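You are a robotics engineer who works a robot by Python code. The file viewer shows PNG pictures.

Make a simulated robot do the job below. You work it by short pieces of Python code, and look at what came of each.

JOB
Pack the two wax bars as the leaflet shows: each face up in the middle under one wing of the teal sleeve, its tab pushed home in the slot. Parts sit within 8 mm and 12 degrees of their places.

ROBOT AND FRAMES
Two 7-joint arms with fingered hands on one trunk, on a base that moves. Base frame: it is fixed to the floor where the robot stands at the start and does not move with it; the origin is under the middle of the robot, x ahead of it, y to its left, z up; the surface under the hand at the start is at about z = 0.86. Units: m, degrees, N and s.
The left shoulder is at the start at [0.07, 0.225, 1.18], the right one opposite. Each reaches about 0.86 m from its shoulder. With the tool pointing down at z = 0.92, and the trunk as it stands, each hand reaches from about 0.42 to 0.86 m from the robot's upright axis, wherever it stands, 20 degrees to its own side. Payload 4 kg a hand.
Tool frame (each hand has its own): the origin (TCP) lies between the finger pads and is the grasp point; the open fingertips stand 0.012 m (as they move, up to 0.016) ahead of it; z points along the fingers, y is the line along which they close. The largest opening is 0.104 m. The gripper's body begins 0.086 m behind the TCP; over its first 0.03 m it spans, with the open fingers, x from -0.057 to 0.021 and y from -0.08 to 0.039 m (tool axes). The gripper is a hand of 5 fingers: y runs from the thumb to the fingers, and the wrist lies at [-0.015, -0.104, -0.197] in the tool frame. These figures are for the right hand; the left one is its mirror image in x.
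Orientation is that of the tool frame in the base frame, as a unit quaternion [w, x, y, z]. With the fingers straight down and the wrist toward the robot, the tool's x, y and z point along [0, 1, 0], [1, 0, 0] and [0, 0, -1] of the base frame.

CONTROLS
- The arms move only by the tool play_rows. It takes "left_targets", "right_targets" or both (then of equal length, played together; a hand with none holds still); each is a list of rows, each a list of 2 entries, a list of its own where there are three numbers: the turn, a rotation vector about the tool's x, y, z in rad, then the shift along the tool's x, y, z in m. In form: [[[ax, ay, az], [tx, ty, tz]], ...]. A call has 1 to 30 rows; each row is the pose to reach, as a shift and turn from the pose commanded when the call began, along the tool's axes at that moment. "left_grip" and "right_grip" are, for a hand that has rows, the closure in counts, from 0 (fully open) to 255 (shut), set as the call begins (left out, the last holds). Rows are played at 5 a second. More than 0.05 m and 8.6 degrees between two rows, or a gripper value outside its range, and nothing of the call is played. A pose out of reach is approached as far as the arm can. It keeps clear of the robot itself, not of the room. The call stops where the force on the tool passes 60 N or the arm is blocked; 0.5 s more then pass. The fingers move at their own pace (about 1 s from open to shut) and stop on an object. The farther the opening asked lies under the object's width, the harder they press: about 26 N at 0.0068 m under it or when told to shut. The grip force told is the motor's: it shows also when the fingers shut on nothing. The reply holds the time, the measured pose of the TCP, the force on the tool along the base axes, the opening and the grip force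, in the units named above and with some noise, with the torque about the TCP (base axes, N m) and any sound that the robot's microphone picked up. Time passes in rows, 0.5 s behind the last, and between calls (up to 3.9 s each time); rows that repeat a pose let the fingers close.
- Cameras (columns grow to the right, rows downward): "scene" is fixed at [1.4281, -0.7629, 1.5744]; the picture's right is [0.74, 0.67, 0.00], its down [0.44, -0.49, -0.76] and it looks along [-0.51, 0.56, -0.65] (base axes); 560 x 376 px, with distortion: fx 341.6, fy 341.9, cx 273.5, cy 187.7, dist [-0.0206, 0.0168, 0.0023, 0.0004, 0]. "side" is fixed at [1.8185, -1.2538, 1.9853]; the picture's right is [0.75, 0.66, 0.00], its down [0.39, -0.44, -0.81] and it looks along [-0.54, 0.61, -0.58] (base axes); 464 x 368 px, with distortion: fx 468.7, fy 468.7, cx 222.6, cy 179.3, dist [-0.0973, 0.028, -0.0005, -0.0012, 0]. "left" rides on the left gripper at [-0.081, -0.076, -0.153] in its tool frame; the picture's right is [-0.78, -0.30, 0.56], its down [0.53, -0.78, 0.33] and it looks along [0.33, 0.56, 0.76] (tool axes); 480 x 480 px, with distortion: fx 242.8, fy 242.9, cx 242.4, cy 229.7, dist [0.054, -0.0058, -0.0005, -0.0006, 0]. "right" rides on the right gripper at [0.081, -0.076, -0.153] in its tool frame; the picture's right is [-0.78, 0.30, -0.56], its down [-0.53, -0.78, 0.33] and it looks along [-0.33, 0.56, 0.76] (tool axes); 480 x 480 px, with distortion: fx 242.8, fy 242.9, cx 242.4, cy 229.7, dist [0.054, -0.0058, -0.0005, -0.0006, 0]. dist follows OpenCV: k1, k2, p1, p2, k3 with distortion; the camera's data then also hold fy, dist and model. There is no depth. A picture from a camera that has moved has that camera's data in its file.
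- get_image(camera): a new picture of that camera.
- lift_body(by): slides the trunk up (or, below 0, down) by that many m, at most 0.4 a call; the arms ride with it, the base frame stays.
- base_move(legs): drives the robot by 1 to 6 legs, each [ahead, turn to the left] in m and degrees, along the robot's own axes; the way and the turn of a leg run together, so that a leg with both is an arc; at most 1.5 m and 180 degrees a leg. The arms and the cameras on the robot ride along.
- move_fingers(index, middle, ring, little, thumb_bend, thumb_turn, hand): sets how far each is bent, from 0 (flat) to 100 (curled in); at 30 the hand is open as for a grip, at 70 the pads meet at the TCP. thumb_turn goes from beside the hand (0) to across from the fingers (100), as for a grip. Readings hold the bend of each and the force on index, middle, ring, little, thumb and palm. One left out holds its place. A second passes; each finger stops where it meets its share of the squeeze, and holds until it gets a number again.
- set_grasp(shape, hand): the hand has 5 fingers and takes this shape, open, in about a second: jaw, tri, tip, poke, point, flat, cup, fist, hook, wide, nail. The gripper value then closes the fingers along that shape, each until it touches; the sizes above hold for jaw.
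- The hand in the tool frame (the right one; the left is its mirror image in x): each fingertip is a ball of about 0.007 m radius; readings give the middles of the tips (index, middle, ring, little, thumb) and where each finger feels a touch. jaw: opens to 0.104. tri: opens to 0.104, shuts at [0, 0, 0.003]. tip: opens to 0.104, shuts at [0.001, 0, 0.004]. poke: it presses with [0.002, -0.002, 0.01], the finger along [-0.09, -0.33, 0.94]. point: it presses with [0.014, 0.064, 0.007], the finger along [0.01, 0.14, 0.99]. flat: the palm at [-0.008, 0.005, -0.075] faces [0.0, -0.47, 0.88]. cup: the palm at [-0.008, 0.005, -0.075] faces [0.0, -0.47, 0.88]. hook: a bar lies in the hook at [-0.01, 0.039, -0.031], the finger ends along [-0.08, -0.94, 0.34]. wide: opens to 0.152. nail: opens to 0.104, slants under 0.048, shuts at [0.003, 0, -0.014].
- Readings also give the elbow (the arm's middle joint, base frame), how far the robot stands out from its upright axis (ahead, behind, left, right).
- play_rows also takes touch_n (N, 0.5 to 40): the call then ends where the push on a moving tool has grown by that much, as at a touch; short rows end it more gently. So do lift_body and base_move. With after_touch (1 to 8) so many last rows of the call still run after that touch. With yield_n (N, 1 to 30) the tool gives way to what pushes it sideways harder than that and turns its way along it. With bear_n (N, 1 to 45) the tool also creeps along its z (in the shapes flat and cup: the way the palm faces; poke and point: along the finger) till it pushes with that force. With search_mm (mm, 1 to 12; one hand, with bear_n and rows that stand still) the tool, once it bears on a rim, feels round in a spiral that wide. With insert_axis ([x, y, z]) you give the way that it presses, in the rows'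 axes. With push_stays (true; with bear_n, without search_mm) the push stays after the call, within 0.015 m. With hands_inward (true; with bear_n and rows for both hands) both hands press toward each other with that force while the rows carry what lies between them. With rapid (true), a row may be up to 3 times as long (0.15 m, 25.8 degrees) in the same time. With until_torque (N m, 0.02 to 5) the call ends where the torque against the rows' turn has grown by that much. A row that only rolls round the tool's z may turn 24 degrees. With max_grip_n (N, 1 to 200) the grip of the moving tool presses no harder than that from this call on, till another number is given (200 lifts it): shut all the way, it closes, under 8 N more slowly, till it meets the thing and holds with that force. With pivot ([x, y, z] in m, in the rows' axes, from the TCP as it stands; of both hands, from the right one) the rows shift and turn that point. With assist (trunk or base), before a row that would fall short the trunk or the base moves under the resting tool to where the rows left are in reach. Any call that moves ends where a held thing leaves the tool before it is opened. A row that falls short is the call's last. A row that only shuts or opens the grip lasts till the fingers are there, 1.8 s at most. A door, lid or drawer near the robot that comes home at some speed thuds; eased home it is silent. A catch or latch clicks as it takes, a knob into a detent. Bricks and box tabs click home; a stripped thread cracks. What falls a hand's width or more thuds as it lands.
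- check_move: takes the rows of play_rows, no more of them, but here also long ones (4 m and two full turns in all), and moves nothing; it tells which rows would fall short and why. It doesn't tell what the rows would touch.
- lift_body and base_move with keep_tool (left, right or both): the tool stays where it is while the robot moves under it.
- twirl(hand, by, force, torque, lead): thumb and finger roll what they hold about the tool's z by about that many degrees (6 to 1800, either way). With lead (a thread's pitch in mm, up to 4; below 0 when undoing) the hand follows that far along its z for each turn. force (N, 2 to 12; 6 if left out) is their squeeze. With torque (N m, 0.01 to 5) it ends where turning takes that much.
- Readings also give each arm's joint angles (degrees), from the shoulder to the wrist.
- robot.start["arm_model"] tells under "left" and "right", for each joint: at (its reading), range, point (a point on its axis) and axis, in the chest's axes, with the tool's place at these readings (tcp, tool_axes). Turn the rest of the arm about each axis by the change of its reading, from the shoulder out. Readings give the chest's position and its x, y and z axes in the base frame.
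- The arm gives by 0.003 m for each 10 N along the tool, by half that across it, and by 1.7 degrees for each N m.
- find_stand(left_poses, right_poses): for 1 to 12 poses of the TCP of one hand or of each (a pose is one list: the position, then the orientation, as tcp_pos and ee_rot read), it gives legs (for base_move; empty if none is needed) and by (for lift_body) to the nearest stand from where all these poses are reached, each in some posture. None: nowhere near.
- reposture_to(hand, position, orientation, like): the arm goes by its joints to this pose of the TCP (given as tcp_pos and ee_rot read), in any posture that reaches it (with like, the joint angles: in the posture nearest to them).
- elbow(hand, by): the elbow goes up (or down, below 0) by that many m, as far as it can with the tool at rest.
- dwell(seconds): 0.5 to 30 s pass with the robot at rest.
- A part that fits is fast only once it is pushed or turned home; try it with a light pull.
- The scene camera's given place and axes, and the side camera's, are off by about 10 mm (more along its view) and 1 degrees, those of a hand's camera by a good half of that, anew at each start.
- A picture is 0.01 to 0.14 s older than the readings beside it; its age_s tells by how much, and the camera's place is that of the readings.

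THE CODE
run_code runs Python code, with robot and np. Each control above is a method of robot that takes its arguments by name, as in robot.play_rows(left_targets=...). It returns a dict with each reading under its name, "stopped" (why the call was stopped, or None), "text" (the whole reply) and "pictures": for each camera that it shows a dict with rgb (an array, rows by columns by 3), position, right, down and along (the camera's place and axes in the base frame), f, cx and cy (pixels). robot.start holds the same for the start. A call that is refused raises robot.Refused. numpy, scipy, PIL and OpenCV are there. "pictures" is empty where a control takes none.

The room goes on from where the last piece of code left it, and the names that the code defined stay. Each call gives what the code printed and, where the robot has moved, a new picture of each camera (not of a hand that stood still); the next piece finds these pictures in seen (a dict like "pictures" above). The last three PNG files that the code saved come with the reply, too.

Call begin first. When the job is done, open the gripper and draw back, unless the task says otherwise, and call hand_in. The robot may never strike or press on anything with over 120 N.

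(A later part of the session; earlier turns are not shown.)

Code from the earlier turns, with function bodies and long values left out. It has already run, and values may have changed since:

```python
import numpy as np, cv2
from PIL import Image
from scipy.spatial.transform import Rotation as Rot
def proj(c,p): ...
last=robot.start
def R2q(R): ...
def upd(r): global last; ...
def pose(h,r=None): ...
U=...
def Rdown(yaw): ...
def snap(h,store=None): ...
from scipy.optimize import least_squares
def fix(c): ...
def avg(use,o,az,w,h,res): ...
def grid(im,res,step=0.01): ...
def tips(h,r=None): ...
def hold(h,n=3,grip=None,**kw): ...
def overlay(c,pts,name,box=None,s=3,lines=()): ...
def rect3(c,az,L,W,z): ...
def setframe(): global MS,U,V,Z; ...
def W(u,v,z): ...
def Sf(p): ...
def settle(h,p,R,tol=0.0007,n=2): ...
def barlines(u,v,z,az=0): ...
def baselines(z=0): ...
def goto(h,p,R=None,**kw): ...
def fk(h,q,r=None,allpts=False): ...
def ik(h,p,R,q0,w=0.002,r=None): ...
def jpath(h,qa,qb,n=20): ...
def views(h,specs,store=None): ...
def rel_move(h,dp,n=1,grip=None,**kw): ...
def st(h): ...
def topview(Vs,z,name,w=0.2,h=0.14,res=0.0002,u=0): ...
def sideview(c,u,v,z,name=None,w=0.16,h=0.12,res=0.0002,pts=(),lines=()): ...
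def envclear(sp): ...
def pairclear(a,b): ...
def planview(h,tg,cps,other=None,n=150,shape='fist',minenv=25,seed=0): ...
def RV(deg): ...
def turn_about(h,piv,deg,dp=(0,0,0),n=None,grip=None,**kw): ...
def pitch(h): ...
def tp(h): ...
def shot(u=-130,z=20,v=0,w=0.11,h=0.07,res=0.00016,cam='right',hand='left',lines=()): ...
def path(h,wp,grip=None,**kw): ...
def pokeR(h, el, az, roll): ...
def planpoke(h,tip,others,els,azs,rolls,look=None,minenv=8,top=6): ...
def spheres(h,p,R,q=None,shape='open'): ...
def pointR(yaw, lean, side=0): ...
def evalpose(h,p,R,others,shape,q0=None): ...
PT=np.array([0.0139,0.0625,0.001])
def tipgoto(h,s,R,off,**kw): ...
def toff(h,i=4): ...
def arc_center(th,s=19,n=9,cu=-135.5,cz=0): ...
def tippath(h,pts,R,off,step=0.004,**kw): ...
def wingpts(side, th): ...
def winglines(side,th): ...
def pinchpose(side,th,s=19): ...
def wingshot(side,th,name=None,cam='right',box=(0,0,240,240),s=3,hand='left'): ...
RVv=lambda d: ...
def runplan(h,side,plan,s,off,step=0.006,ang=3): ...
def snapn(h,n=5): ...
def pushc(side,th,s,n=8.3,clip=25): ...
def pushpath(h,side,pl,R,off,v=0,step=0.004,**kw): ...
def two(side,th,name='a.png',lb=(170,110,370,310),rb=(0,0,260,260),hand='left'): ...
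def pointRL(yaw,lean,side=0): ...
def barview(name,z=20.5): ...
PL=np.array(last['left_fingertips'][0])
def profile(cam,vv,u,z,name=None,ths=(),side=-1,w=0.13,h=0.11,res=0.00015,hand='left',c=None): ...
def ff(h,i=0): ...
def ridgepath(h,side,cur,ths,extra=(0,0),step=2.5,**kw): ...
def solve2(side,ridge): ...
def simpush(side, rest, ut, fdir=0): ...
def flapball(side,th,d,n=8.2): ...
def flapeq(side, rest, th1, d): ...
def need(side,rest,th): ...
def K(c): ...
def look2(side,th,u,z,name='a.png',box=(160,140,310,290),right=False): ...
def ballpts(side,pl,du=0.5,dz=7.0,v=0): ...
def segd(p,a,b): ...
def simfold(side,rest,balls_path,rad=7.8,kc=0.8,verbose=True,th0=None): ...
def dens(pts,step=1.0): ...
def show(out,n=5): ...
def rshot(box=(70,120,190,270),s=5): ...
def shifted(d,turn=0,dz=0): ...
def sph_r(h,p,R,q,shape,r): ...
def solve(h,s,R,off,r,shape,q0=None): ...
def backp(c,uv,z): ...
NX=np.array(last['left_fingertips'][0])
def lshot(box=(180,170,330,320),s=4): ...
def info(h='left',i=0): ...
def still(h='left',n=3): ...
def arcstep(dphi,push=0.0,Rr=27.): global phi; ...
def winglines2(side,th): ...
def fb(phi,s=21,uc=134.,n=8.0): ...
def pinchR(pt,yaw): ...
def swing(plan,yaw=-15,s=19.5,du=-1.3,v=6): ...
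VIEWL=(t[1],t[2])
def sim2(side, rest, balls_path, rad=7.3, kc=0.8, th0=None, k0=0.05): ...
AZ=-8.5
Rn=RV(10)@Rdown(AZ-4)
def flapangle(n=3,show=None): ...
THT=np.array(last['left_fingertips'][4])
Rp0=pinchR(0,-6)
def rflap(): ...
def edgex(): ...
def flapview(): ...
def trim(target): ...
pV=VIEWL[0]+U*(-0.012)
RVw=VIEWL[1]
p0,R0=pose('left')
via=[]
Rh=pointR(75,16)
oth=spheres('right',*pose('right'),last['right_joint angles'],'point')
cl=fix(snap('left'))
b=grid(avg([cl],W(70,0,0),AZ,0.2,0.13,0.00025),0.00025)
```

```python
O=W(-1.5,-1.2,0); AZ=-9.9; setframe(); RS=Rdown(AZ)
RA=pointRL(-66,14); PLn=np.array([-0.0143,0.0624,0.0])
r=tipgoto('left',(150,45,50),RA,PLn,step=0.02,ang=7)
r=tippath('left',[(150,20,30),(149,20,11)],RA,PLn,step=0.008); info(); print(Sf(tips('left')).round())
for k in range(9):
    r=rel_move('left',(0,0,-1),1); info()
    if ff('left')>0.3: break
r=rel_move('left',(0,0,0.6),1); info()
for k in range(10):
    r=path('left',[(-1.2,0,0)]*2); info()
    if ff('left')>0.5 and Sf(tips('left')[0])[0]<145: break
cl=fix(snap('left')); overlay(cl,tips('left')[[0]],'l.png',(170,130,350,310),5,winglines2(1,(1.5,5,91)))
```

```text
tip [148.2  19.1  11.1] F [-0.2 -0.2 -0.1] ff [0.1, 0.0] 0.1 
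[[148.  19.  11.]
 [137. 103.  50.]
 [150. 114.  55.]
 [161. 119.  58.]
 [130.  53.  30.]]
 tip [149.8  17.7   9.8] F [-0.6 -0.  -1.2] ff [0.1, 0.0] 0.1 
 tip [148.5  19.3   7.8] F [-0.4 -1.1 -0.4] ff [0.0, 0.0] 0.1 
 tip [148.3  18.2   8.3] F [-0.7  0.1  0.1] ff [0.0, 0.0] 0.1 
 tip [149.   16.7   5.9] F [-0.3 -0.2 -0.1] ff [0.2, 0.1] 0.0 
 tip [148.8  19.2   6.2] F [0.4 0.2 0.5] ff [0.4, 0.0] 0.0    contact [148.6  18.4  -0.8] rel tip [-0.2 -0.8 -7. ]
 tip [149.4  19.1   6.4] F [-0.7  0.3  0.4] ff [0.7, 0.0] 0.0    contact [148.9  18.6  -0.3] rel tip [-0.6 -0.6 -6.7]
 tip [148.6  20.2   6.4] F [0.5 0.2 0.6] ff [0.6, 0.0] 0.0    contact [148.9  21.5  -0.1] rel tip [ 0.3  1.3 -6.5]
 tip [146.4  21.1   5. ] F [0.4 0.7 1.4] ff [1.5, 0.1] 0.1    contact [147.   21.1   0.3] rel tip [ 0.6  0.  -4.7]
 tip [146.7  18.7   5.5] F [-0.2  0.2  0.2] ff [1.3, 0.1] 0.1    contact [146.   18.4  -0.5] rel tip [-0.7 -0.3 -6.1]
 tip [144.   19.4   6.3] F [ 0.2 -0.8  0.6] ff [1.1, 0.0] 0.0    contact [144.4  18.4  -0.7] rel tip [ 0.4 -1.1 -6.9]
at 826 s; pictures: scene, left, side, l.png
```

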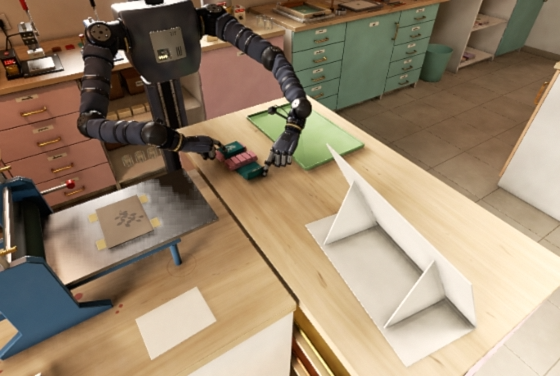

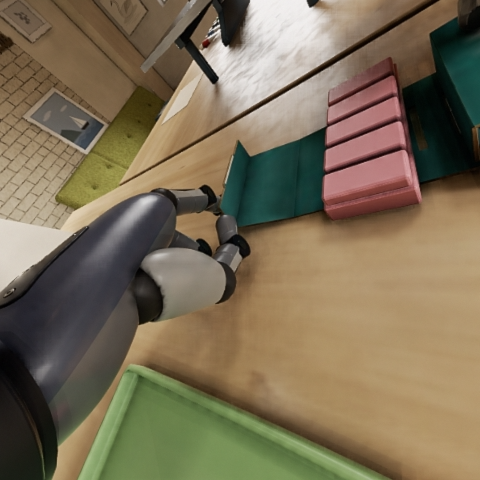

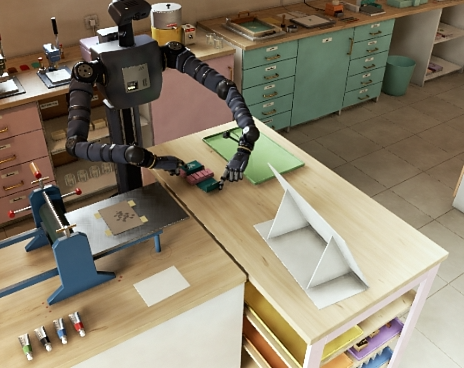

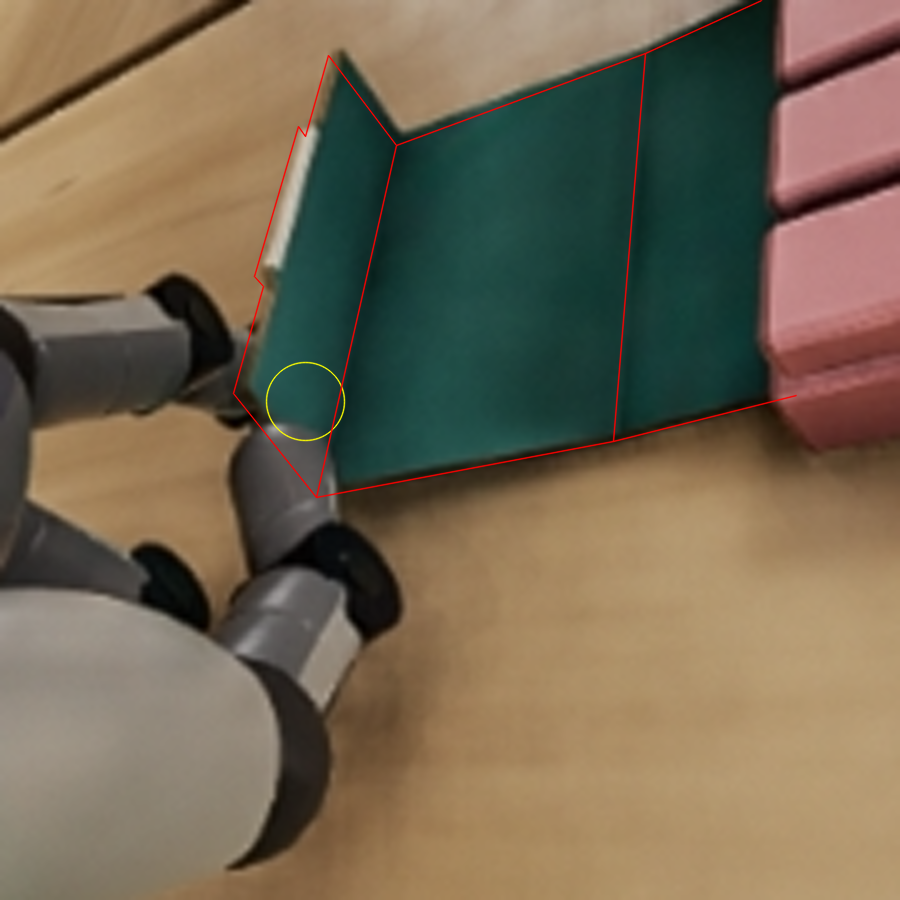

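```python
def rod(p): return [p+np.array([-0.15,1.0])*k for k in (0,4,8,12,16,20)]
PA=[(143.5,7),(141,9),(139.5,18),(134,31),(124,45),(109,56),(92,62),(76,63),(62,61),(52,58),(46,56)]
out=sim2(1,(1.5,5,91),[rod(p) for p in dens(PA)],kc=0.5)
for b,th,rs,Fs,q in out[::8]+[out[-1]]: print(b.round(1),'th',th.round(),'rest',rs.round(),'F',round(sum(Fs[:-1]),2),'ridge',q[2].round(1),'tip',q[4].round(1))
```

```text
[143.5   7. ] th [ 2.  5. 91.] rest [ 2.  5. 91.] F 0.0 ridge [135.7   6.1] tip [132.1  33.2]
[140.2  14. ] th [ 8. 12. 91.] rest [ 2.  5. 91.] F 0.67 ridge [132.9  19.9] tip [123.4  45.6]
[137.9  21.7] th [11. 14. 91.] rest [ 2.  5. 91.] F 0.49 ridge [130.7  26.4] tip [118.6  51. ]
[134.8  29.1] th [15. 16. 91.] rest [ 2.  5. 91.] F 0.41 ridge [127.7  32.9] tip [113.   56.1]
[130.5  35.9] th [19. 20. 91.] rest [ 2.  5. 91.] F 0.47 ridge [123.3  40.1] tip [105.8  61.2]
[125.8  42.5] th [23. 22. 91.] rest [ 2.  5. 91.] F 0.45 ridge [118.8  46.1] tip [99. 65.]
[119.8  48.1] th [29. 24. 91.] rest [ 5.  5. 91.] F 0.48 ridge [112.5  52.8] tip [90.4 69. ]
[113.2  52.9] th [35. 25. 91.] rest [10.  5. 91.] F 0.46 ridge [105.7  58.8] tip [81.8 72.1]
[106.2  57. ] th [42. 25. 91.] rest [16.  5. 91.] F 0.41 ridge [98.6 63.7] tip [73.3 74.2]
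[98.6 59.7] th [49. 25. 91.] rest [21.  5. 91.] F 0.37 ridge [90.7 68. ] tip [64.3 75.4]
[91.  62.1] th [54. 25. 91.] rest [26.  5. 91.] F 0.38 ridge [83. 71.] tip [55.9 75.3]
[83.  62.6] th [61. 26. 91.] rest [31.  5. 91.] F 0.37 ridge [74.7 73.2] tip [47.3 74.4]
[75.  62.9] th [67. 26. 91.] rest [37.  5. 91.] F 0.36 ridge [66.5 74.5] tip [39.1 72.7]
[67.  61.7] th [74. 25. 91.] rest [42.  5. 91.] F 0.43 ridge [57.7 74.9] tip [30.8 70. ]
[59.  60.1] th [82. 25. 91.] rest [49.  5. 91.] F 0.49 ridge [48.  74.2] tip [21.9 65.9]
[51.  57.7] th [90. 25. 91.] rest [56.  5. 91.] F 0.53 ridge [37.6 71.9] tip [12.9 59.9]
[46. 56.] th [95. 25. 91.] rest [60.  5. 91.] F 0.55 ridge [30.9 69.5] tip [ 7.5 55.3]
at 826 s; pictures: none, as the robot has not moved
```

```python
r=rel_move('left',(3,0,3),2); info()
r=rel_move('right',(0,-3,8),3); r=rel_move('right',(0,0,22),2)
Rh=pointR(72,14)
othL=[spheres('left',*pose('left'),last['left_joint angles'],'point')]
for s in [(72,-37,55),(72,-37,6)]: print([np.round(a) for a in evalpose('right',W(*s)-Rh@PT,Rh,othL,'point')])
r=tipgoto('right',(72,-37,56),Rh,PT,step=0.02)
r=tippath('right',[(72,-37,25),(72,-37,11)],Rh,PT,step=0.006); info('right'); print(Sf(tips('right')).round())
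cl=fix(snap('left')); overlay(cl,tips('right')[[0,4]],'l.png',(200,30,440,270),4,winglines2(1,(1.5,5,91)))
```

```text
tip [147.9  20.1   8.2] F [-0.3 -0.2 -0.2] ff [0.0, 0.0] 0.0 
[array([ 61.,  18., -42.,  53.,  88., -72., -61.]), np.float64(0.0), np.float64(0.0), np.int64(43), np.int64(94), np.int64(41)]
[array([ 58.,  16., -42.,  48.,  89., -69., -67.]), np.float64(0.0), np.float64(0.0), np.int64(-6), np.int64(87), np.int64(39)]
 tip [ 72.5 -39.3  14. ] F [0.4 0.2 0. ] ff [0.1, 0.0] 0.0 
[[  72.  -39.   14.]
 [  68. -122.   52.]
 [  83. -132.   57.]
 [  93. -137.   61.]
 [  56.  -73.   33.]]
at 832 s; pictures: scene, right, left, side, l.png
```

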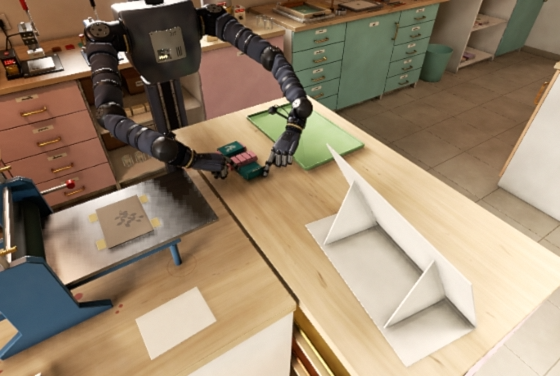

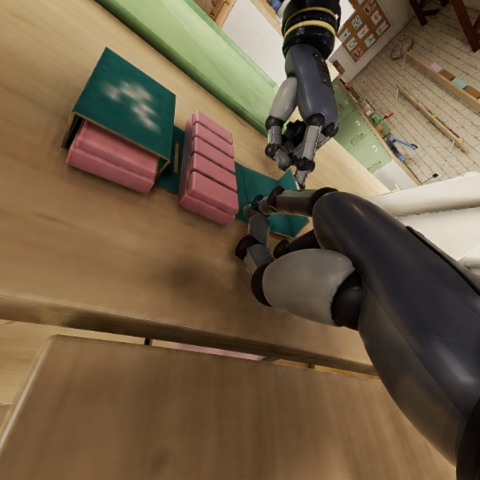

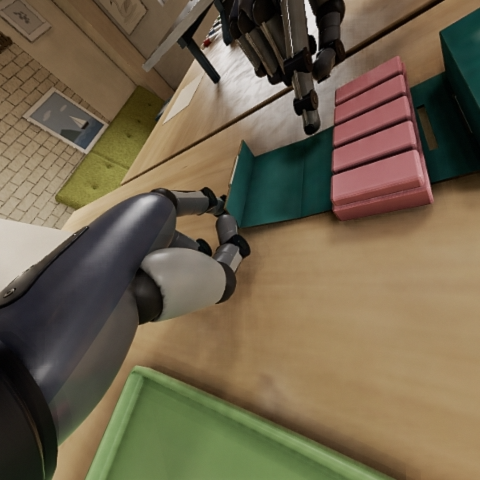

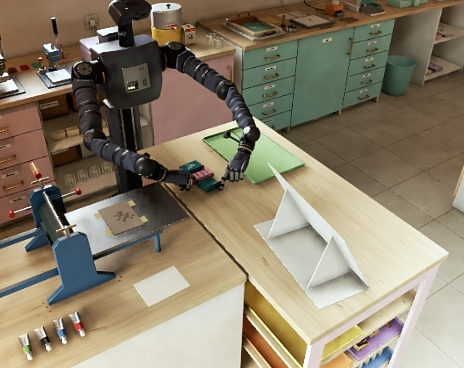

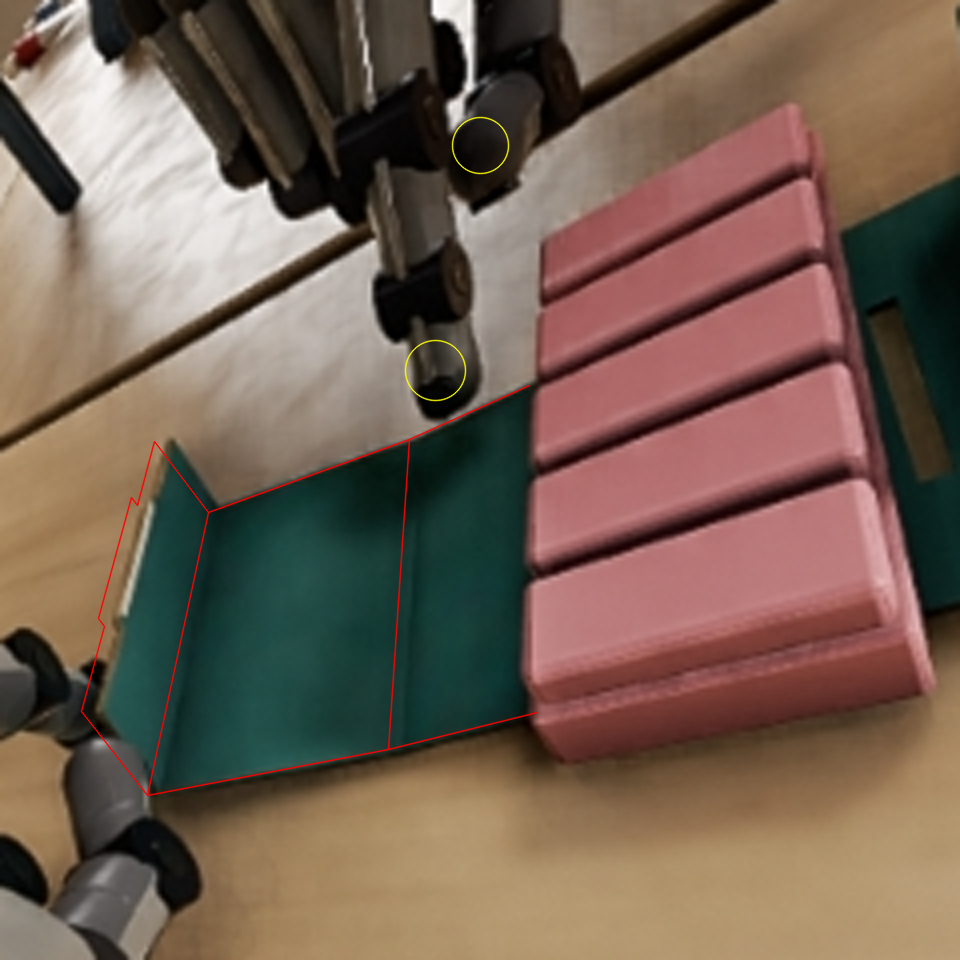

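```python
r=rel_move('right',(-0.5,3,-3),2); info('right')
r=hold('right',10,bear_n=8,push_stays=True); info('right')
r=tippath('left',[(146,20,7),(143,20,6.8)],RA,PLn,step=0.0015); info()
r=path('left',[(-1,0,0),(-2,0,0.2),(-3,0,0.6),(-3.8,0,1.6),(-4.4,0,3),(-4.9,0,5),(-5.4,0,7.5),(-6,0,10),(-6,0,10)]); info(); info('right')
cl=fix(snap('left')); overlay(cl,tips('left')[[0]],'l.png',(170,60,410,300),4,winglines2(1,(0,22,91)))
```

```text
tip [ 71.  -36.2  10.8] F [-0.3 -0.5  0.3] ff [0.1, 0.0] 0.0 
 tip [ 72.9 -29.7   6.2] F [-0.9 -2.1  6.8] ff [7.0, 0.1] 0.0    contact [ 72.1 -31.    2.4] rel tip [-0.8 -1.2 -3.8]
 tip [142.3  21.8   6. ] F [-0.6  0.1  0.1] ff [0.4, 0.0] 0.1 
 tip [138.   19.3  17.8] F [ 1.3 -0.1  0.8] ff [1.4, 0.0] 0.1    contact [132.1  20.6  20. ] rel tip [-5.9  1.4  2.2]
 tip [ 72.4 -29.9   6. ] F [-0.5 -2.7  8.1] ff [7.9, 0.0] 0.0    contact [ 72.7 -29.4   2.3] rel tip [ 0.3  0.4 -3.7]
at 839 s; pictures: scene, right, left, side, l.png
```

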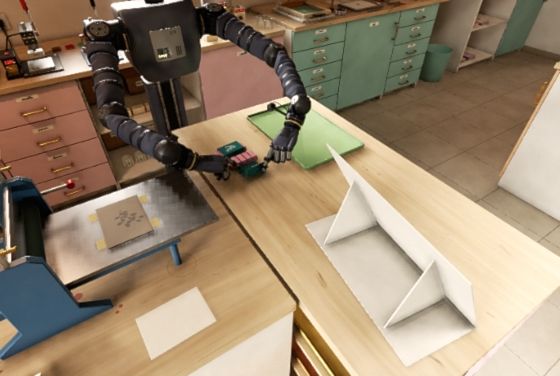

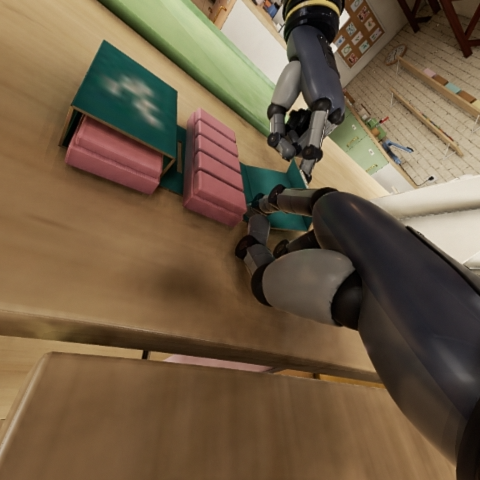

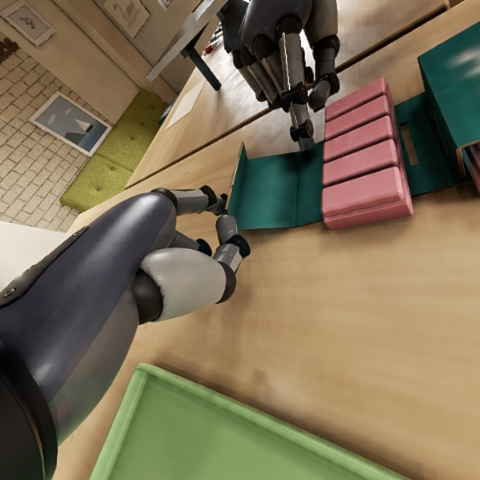

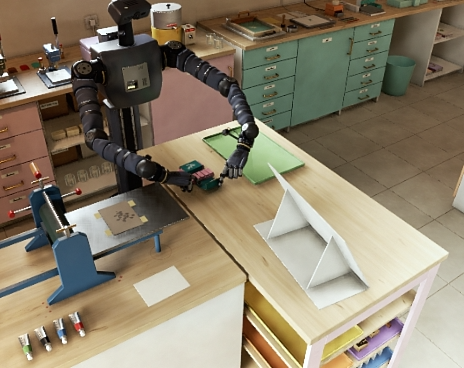

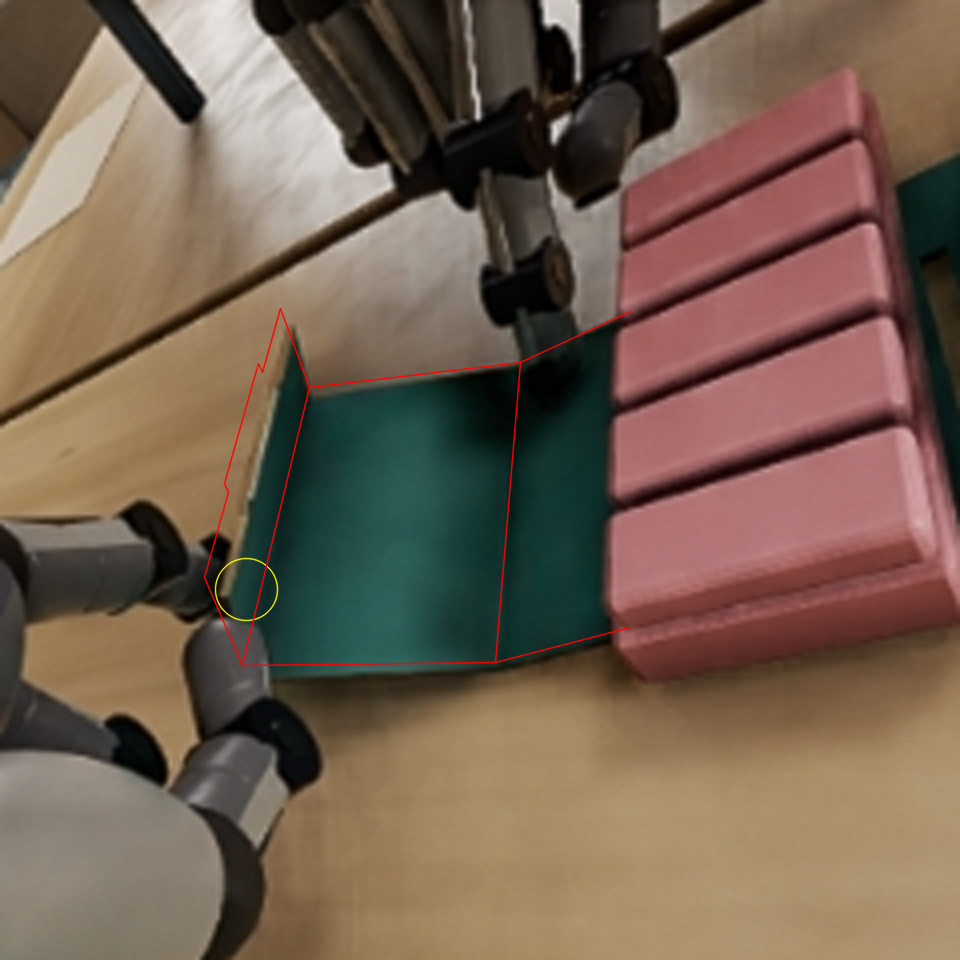

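```python
def tb(t,dz=-2.5,uc=83.):
    a=np.radians(t); return (uc+51.3*np.cos(a)+7.3,19,51.3*np.sin(a)+dz)
r=tippath('left',[tb(t) for t in (28,35,42)],RA,PLn,step=0.003); info()
r=tippath('left',[tb(t,-3.5) for t in (50,58,65)],RA,PLn,step=0.003); info(); info('right')
cl=fix(snap('left')); overlay(cl,tips('left')[[0]],'l.png',(170,60,410,300),4,winglines2(1,(0,65,91)))
```

```text
tip [128.7  18.5  31.4] F [0.9 0.6 1.4] ff [1.2, 0.0] 0.0    contact [123.3  20.   32.3] rel tip [-5.4  1.5  1. ]
 tip [112.4  21.3  43. ] F [1.3 0.4 0.2] ff [1.1, 0.1] 0.0    contact [105.1  22.4  47.4] rel tip [-7.3  1.2  4.4]
 tip [ 72.9 -31.3   8.4] F [ 0.2 -0.4  7.1] ff [7.8, 0.1] 0.1    contact [ 72.8 -30.6   1.5] rel tip [-0.1  0.7 -6.9]
at 843 s; pictures: scene, left, side, l.png
```

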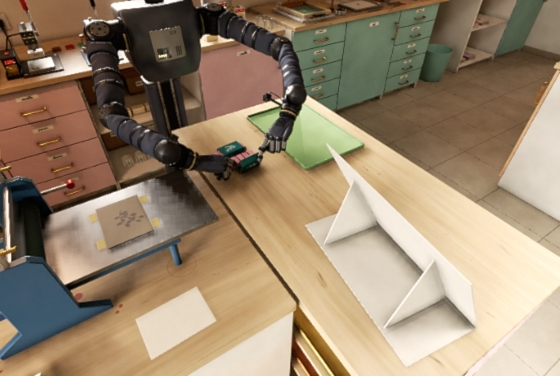

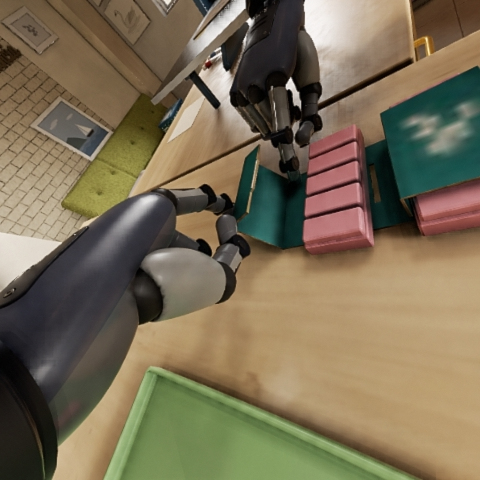

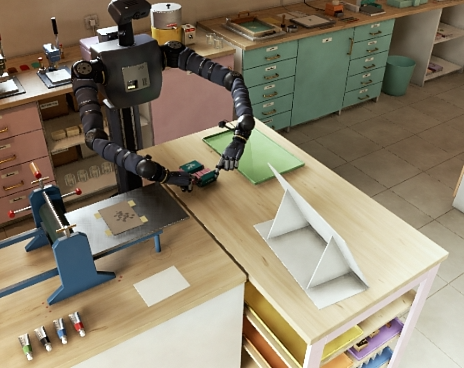

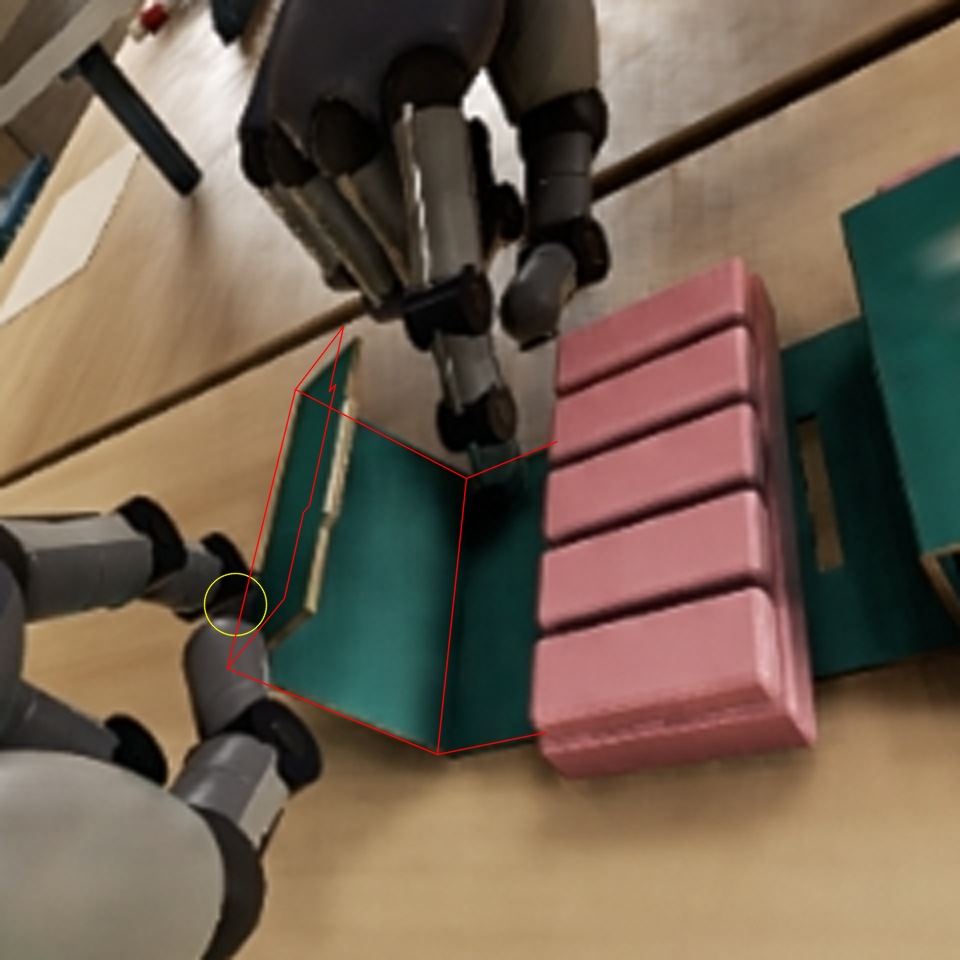

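```python
ims=[]
for t in (72,77,82,87):
    r=tippath('left',[tb(t,-5)],RA,PLn,step=0.0025); print(t,end=''); info(); print('   right',last['right_finger forces'])
    if t in(77,87): cl=fix(snap('left')); ims.append(overlay(cl,[],None,(200,90,360,280),5,winglines2(1,(0,t+2,91))))
    if ff('left')>2: break
Image.fromarray(np.hstack(ims)).save('l.png'); info('right')
```

```text
72 tip [107.   18.7  44.6] F [0.4 0.6 0.2] ff [0.7, 0.0] 0.0    contact [100.8  21.   49.1] rel tip [-6.3  2.3  4.5]
   right [8.4, 0.0, 0.0, 0.0, 0.1, 0.1]
77 tip [102.7  19.8  44.9] F [-0.  -0.5  0.2] ff [0.8, 0.0] 0.1    contact [96.5 22.  50.9] rel tip [-6.2  2.2  6. ]
   right [8.2, 0.0, 0.1, 0.0, 0.0, 0.0]
82 tip [97.3 20.2 44.9] F [ 0.7 -0.3  0.2] ff [0.6, 0.1] 0.0    contact [90.4 22.5 51. ] rel tip [-6.9  2.3  6.1]
   right [7.3, 0.0, 0.0, 0.1, 0.1, 0.0]
87 tip [92.3 17.5 47.3] F [0.5 0.4 0. ] ff [0.4, 0.0] 0.0    contact [86.3 19.8 52.2] rel tip [-5.9  2.3  4.9]
   right [8.4, 0.1, 0.0, 0.1, 0.0, 0.0]
 tip [ 72.6 -29.8   6.9] F [-0.6 -1.3  8.1] ff [8.4, 0.1] 0.0    contact [ 72.9 -30.    1.7] rel tip [ 0.3 -0.2 -5.2]
at 847 s; pictures: scene, right, left, side, l.png
```

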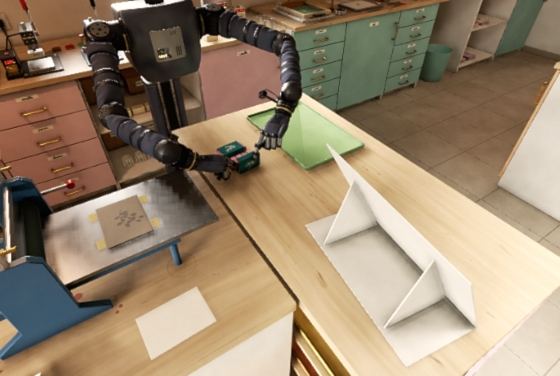

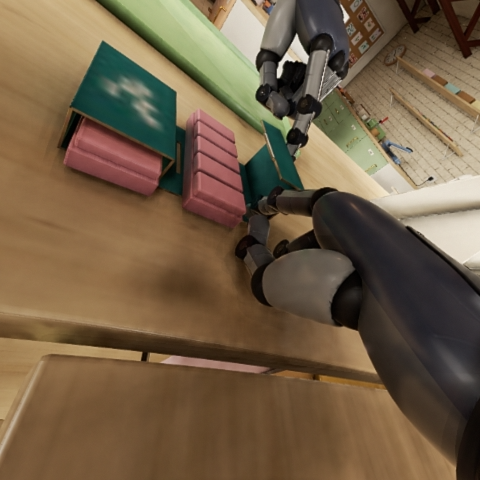

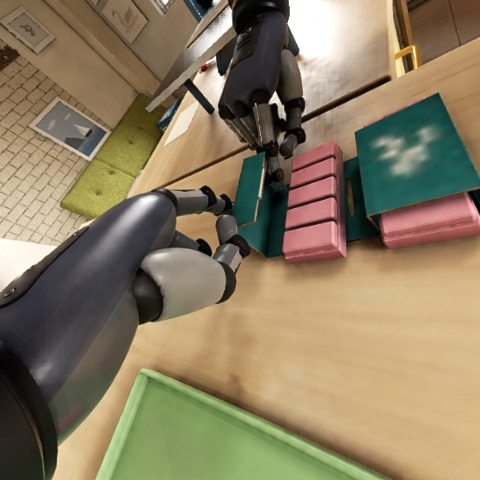

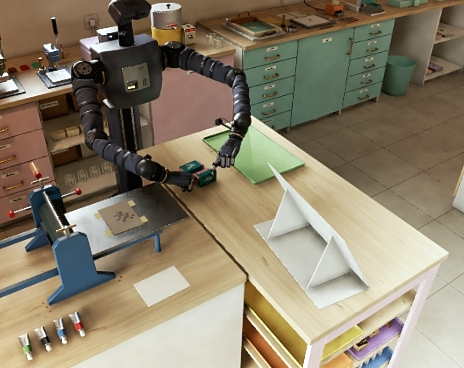

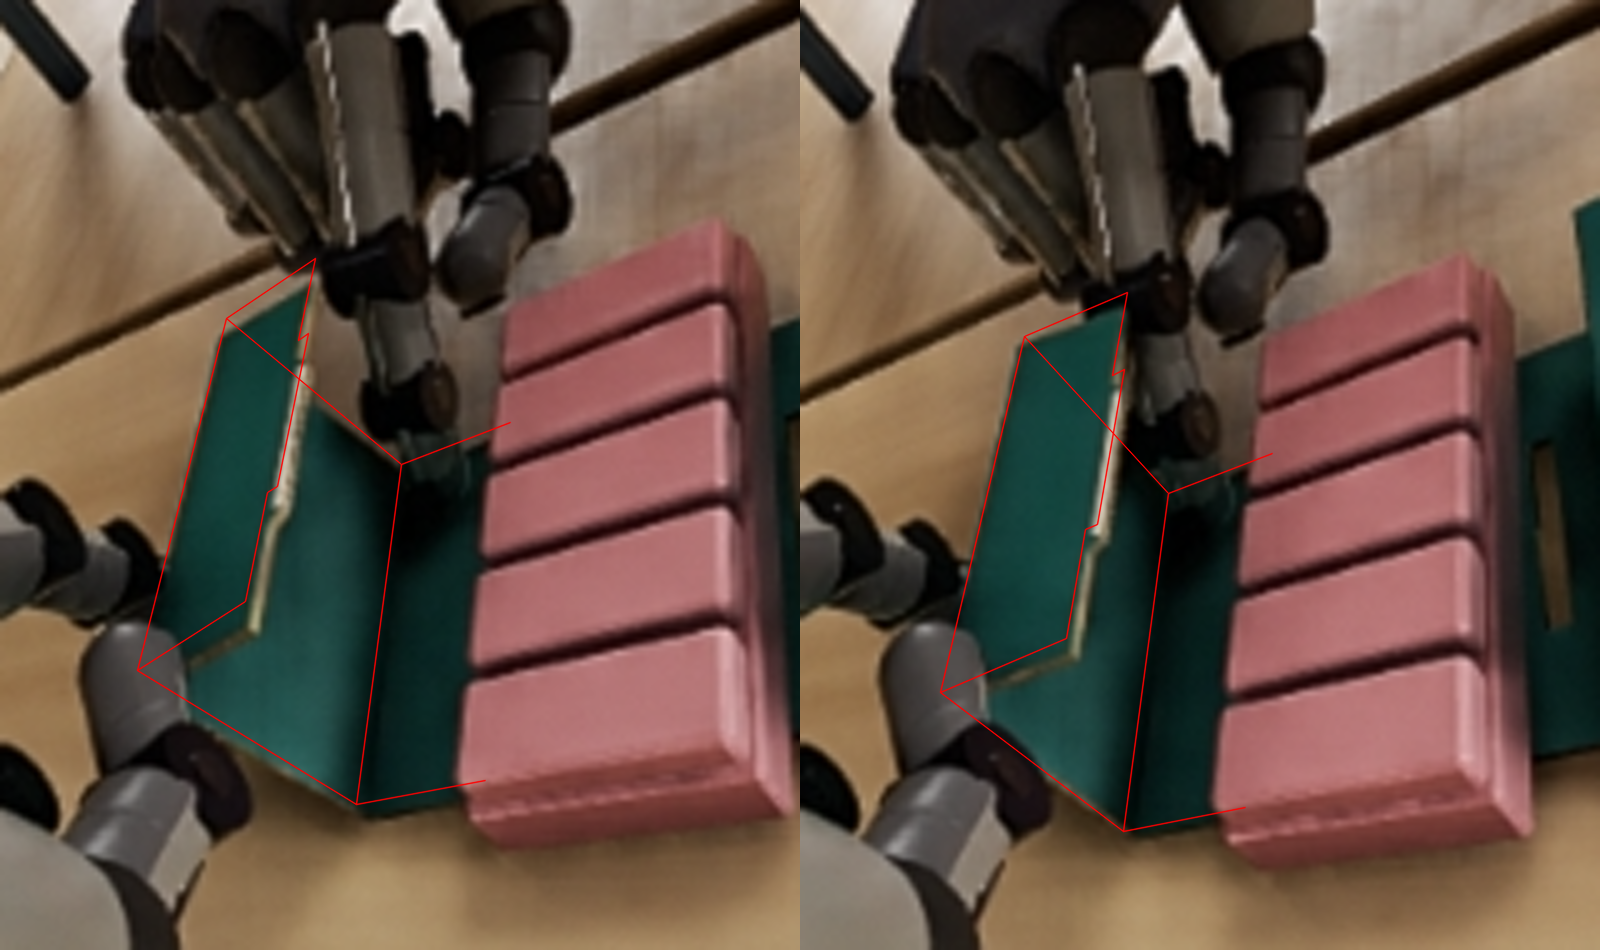

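```python
r=tippath('left',[tb(90,-5)],RA,PLn,step=0.0025); info()
r=tippath('left',[tb(t,-5) for t in (80,70,60,50,42)]+[(138,19,30)],RA,PLn,step=0.006); info()
r=rel_move('right',(0,-2,9),3); r=rel_move('right',(-1,-22,12),3); r=rel_move('right',(0,0,35),2); info('right')
Rh=pointR(75,16)
r=tipgoto('right',(-33,-15,60),Rh,PT,step=0.025)
r=tipgoto('right',(-33,-15,37),Rh,PT,step=0.006); info('right')
r=hold('right',9,bear_n=5,push_stays=True); info('right')
cl=fix(snap('left')); overlay(cl,[],'l.png',(180,60,480,300),4,winglines2(1,(0,55,91))+baselines()+winglines2(-1,(90,90,90)))
```

```text
tip [92.1 19.  45.6] F [0.3 0.1 0.7] ff [0.6, 0.0] 0.1    contact [84.6 21.4 52.1] rel tip [-7.5  2.4  6.6]
 tip [137.1  19.6  31.1] F [-0.5 -0.4  0.7] ff [0.0, 0.0] 0.0 
 tip [ 71.5 -52.9  55.9] F [ 0.  -0.2 -0.4] ff [0.1, 0.0] 0.0 
 tip [-33.9 -13.9  37.2] F [0.5 0.2 0.4] ff [0.0, 0.0] 0.1 
 tip [-32.5  -9.8  31.3] F [-1.5 -1.9  4.8] ff [5.2, 0.0] 0.1    contact [-32.5 -10.3  26.8] rel tip [-0.  -0.5 -4.5]
at 858 s; pictures: scene, right, left, side, l.png
```

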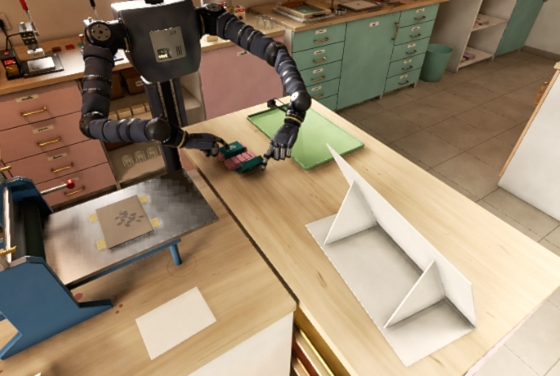

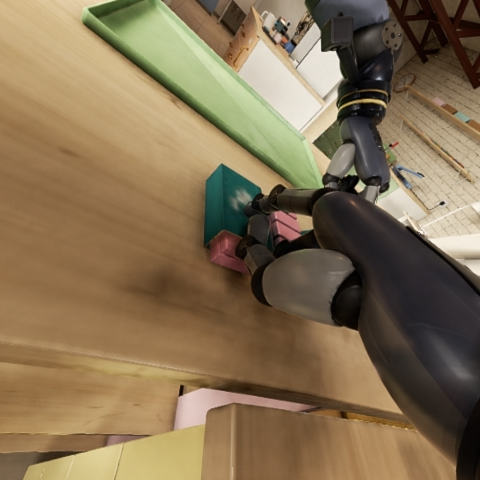

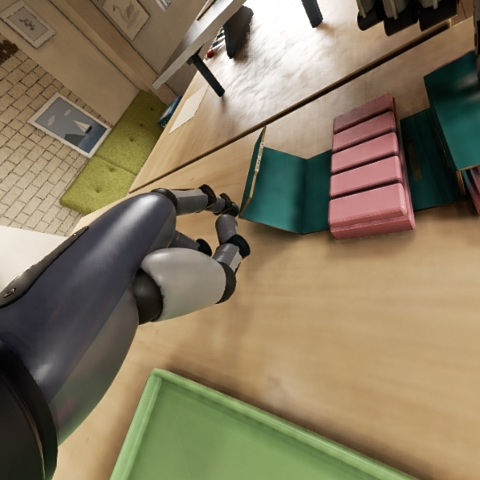

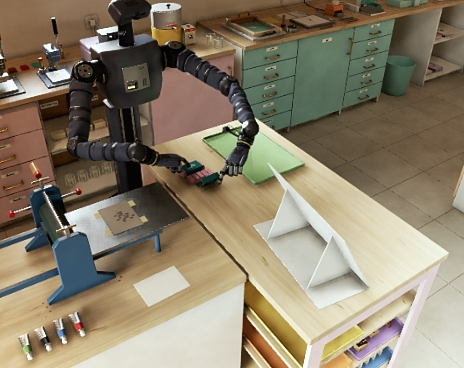

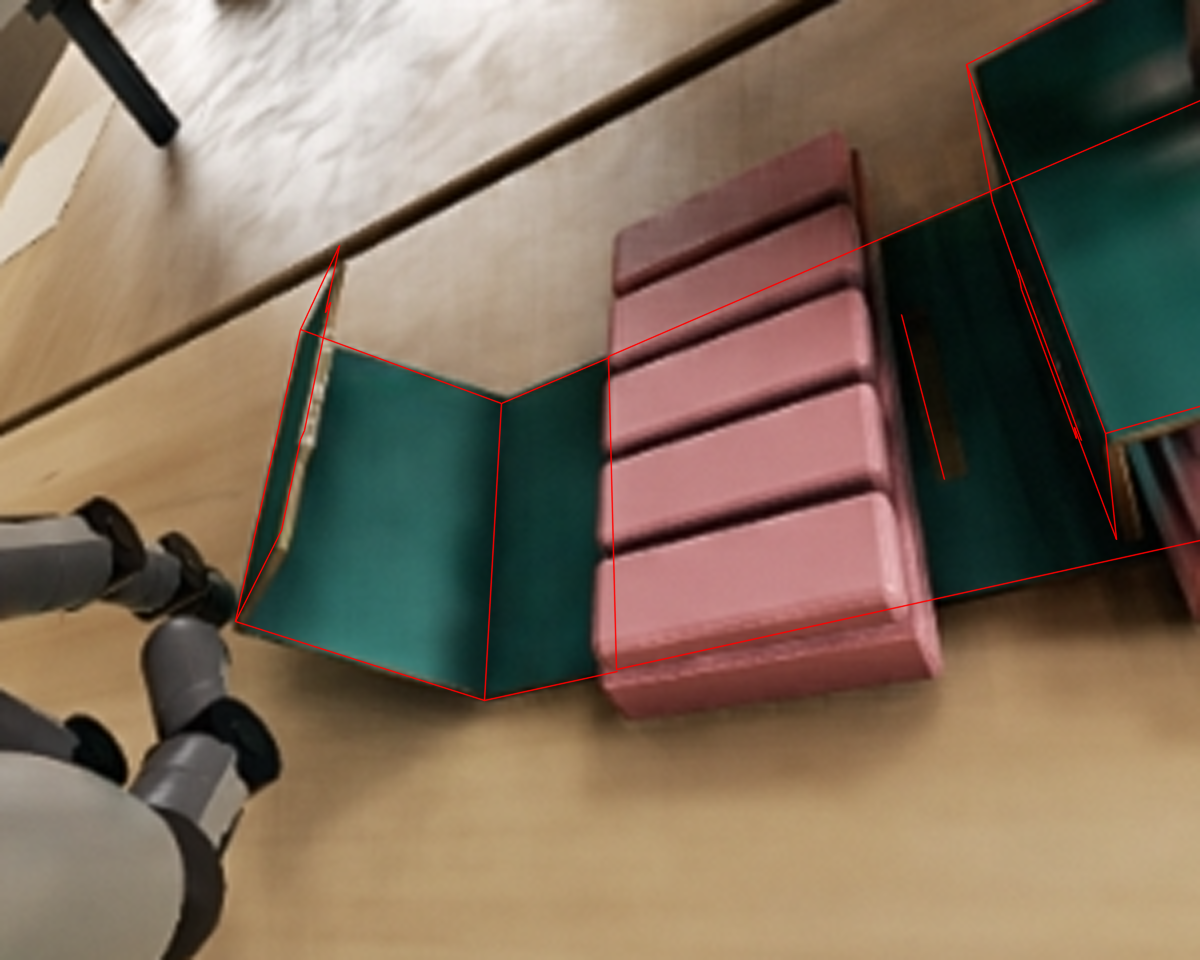

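```python
def cb_(t,uc=57.7): 
    a=np.radians(t); return (uc+25.7*np.cos(a)+7.6,18,25.7*np.sin(a)+0.5)
r=tippath('left',[(122,18,33),(112,18,37),(103,18,38),(96,18,34)],RA,PLn,step=0.004); info()
r=tippath('left',[(92,18,25),(89,18,16),cb_(35),cb_(45),cb_(55)],RA,PLn,step=0.003); info(); print(last['left_finger forces']); info('right')
cl=fix(snap('left')); overlay(cl,[],'l.png',(180,80,440,320),4,winglines2(1,(55,56,91))+baselines())
```

```text
tip [97.4 19.1 32.3] F [0.9 0.3 0.5] ff [0.5, 0.0] 0.1    contact [85.9 27.4 51.9] rel tip [-11.5   8.3  19.6]
 tip [80.3 17.7 23.6] F [1.3 0.9 0.1] ff [1.6, 0.0] 0.0    contact [76.  18.  19.2] rel tip [-4.3  0.2 -4.4]
[1.6, 0.0, 0.1, 0.0, 0.0, 0.0]
 tip [-32.3  -9.8  31.5] F [ 0.4 -0.2  5.9] ff [5.3, 0.0] 0.1    contact [-32.8 -10.   26.9] rel tip [-0.5 -0.2 -4.6]
at 864 s; pictures: scene, left, side, l.png
```

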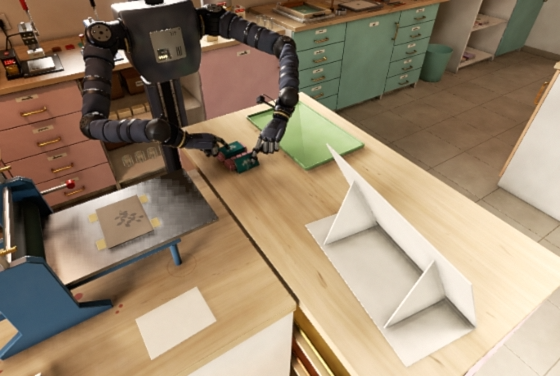

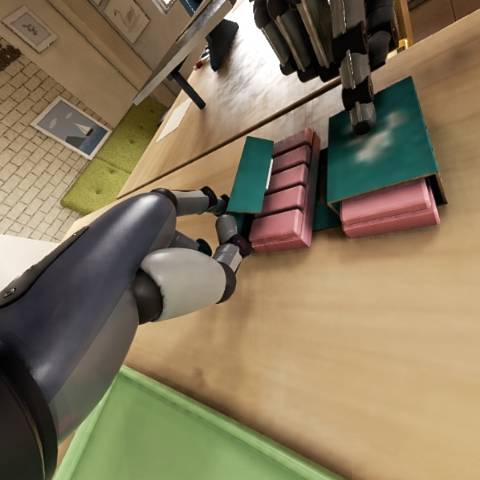

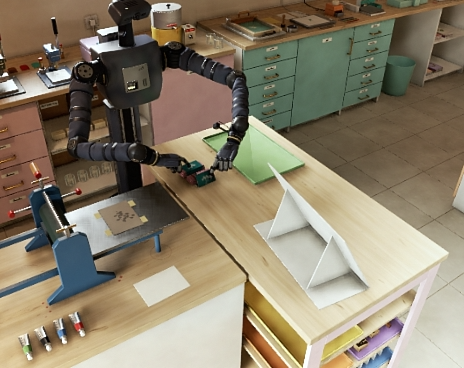

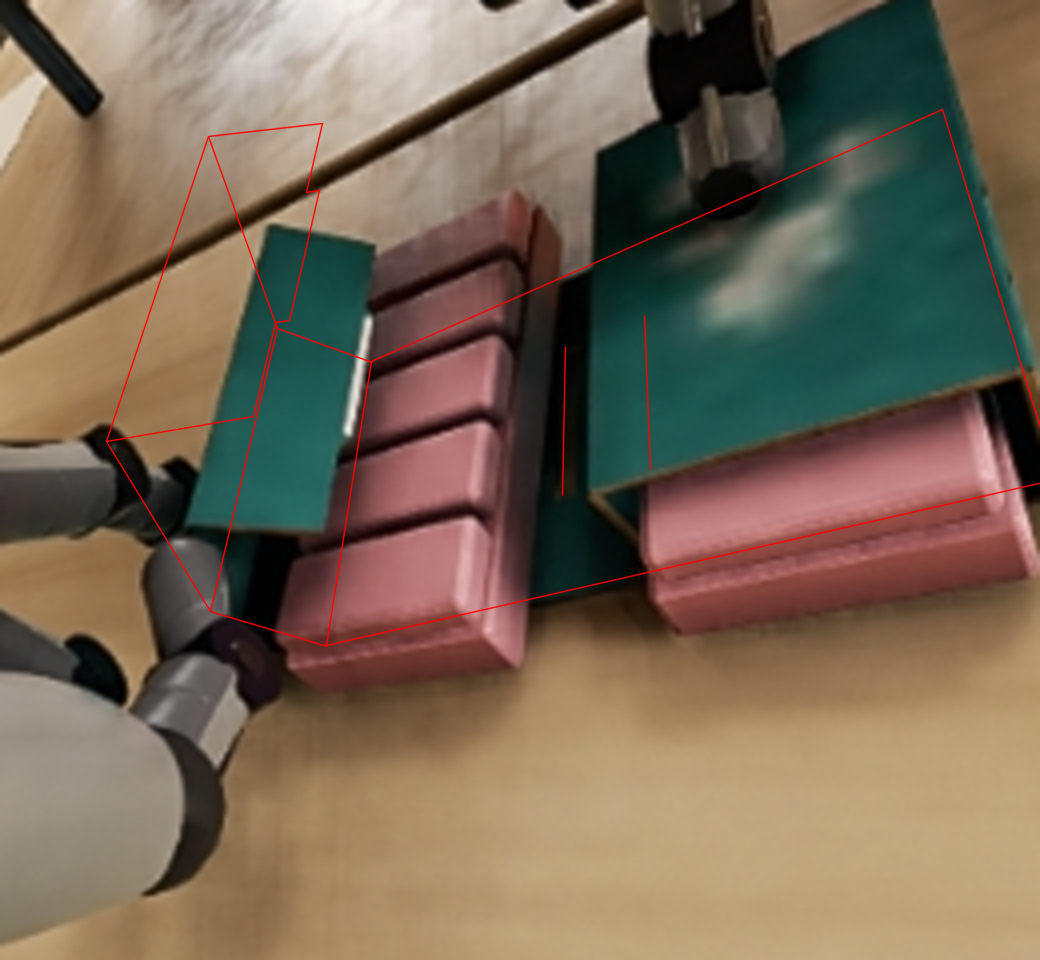

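```python
def fitwing(c,obs,side=1,x0=(30,80,91),du=-1.3):
    hw={1:42,2:42,3:39}
    def res(x):
        q=wingpts(side,x[:3]); o=[]
        for (i,sg),uv in obs.items():
            o+=list(proj(c,W(q[i][0]+du,sg*hw[i]+x[3],q[i][1]+x[4]))[0]-np.array(uv))
        return o+[x[3]*0.7,x[4]*0.7]
    s=least_squares(res,list(x0)+[0,0]); return s.x.round(1),np.round(s.fun,1)
f=lambda x,y,o=(180,80),s=4:((x+0.5)/s-0.5+o[0],(y+0.5)/s-0.5+o[1])
x,e=fitwing(cl,{(2,1):f(188,524),(2,-1):f(268,225),(3,1):f(322,528),(3,-1):f(375,245)}); print(x,e,wingpts(1,x[:3]).round(1))
overlay(cl,[],'l.png',(180,80,440,320),4,winglines2(1,x[:3])+baselines())
```

```text
[  2.4 117.   98.   -0.1   0. ] [-0.4 -0.2 -0.7  0.2  1.  -0.  -0.   0.1 -0.1  0. ] [[59.  -0.4]
 [84.7  0.7]
 [59.5 45.4]
 [39.6 30.2]
 [37.7 28.7]]
at 864 s; pictures: l.png
```

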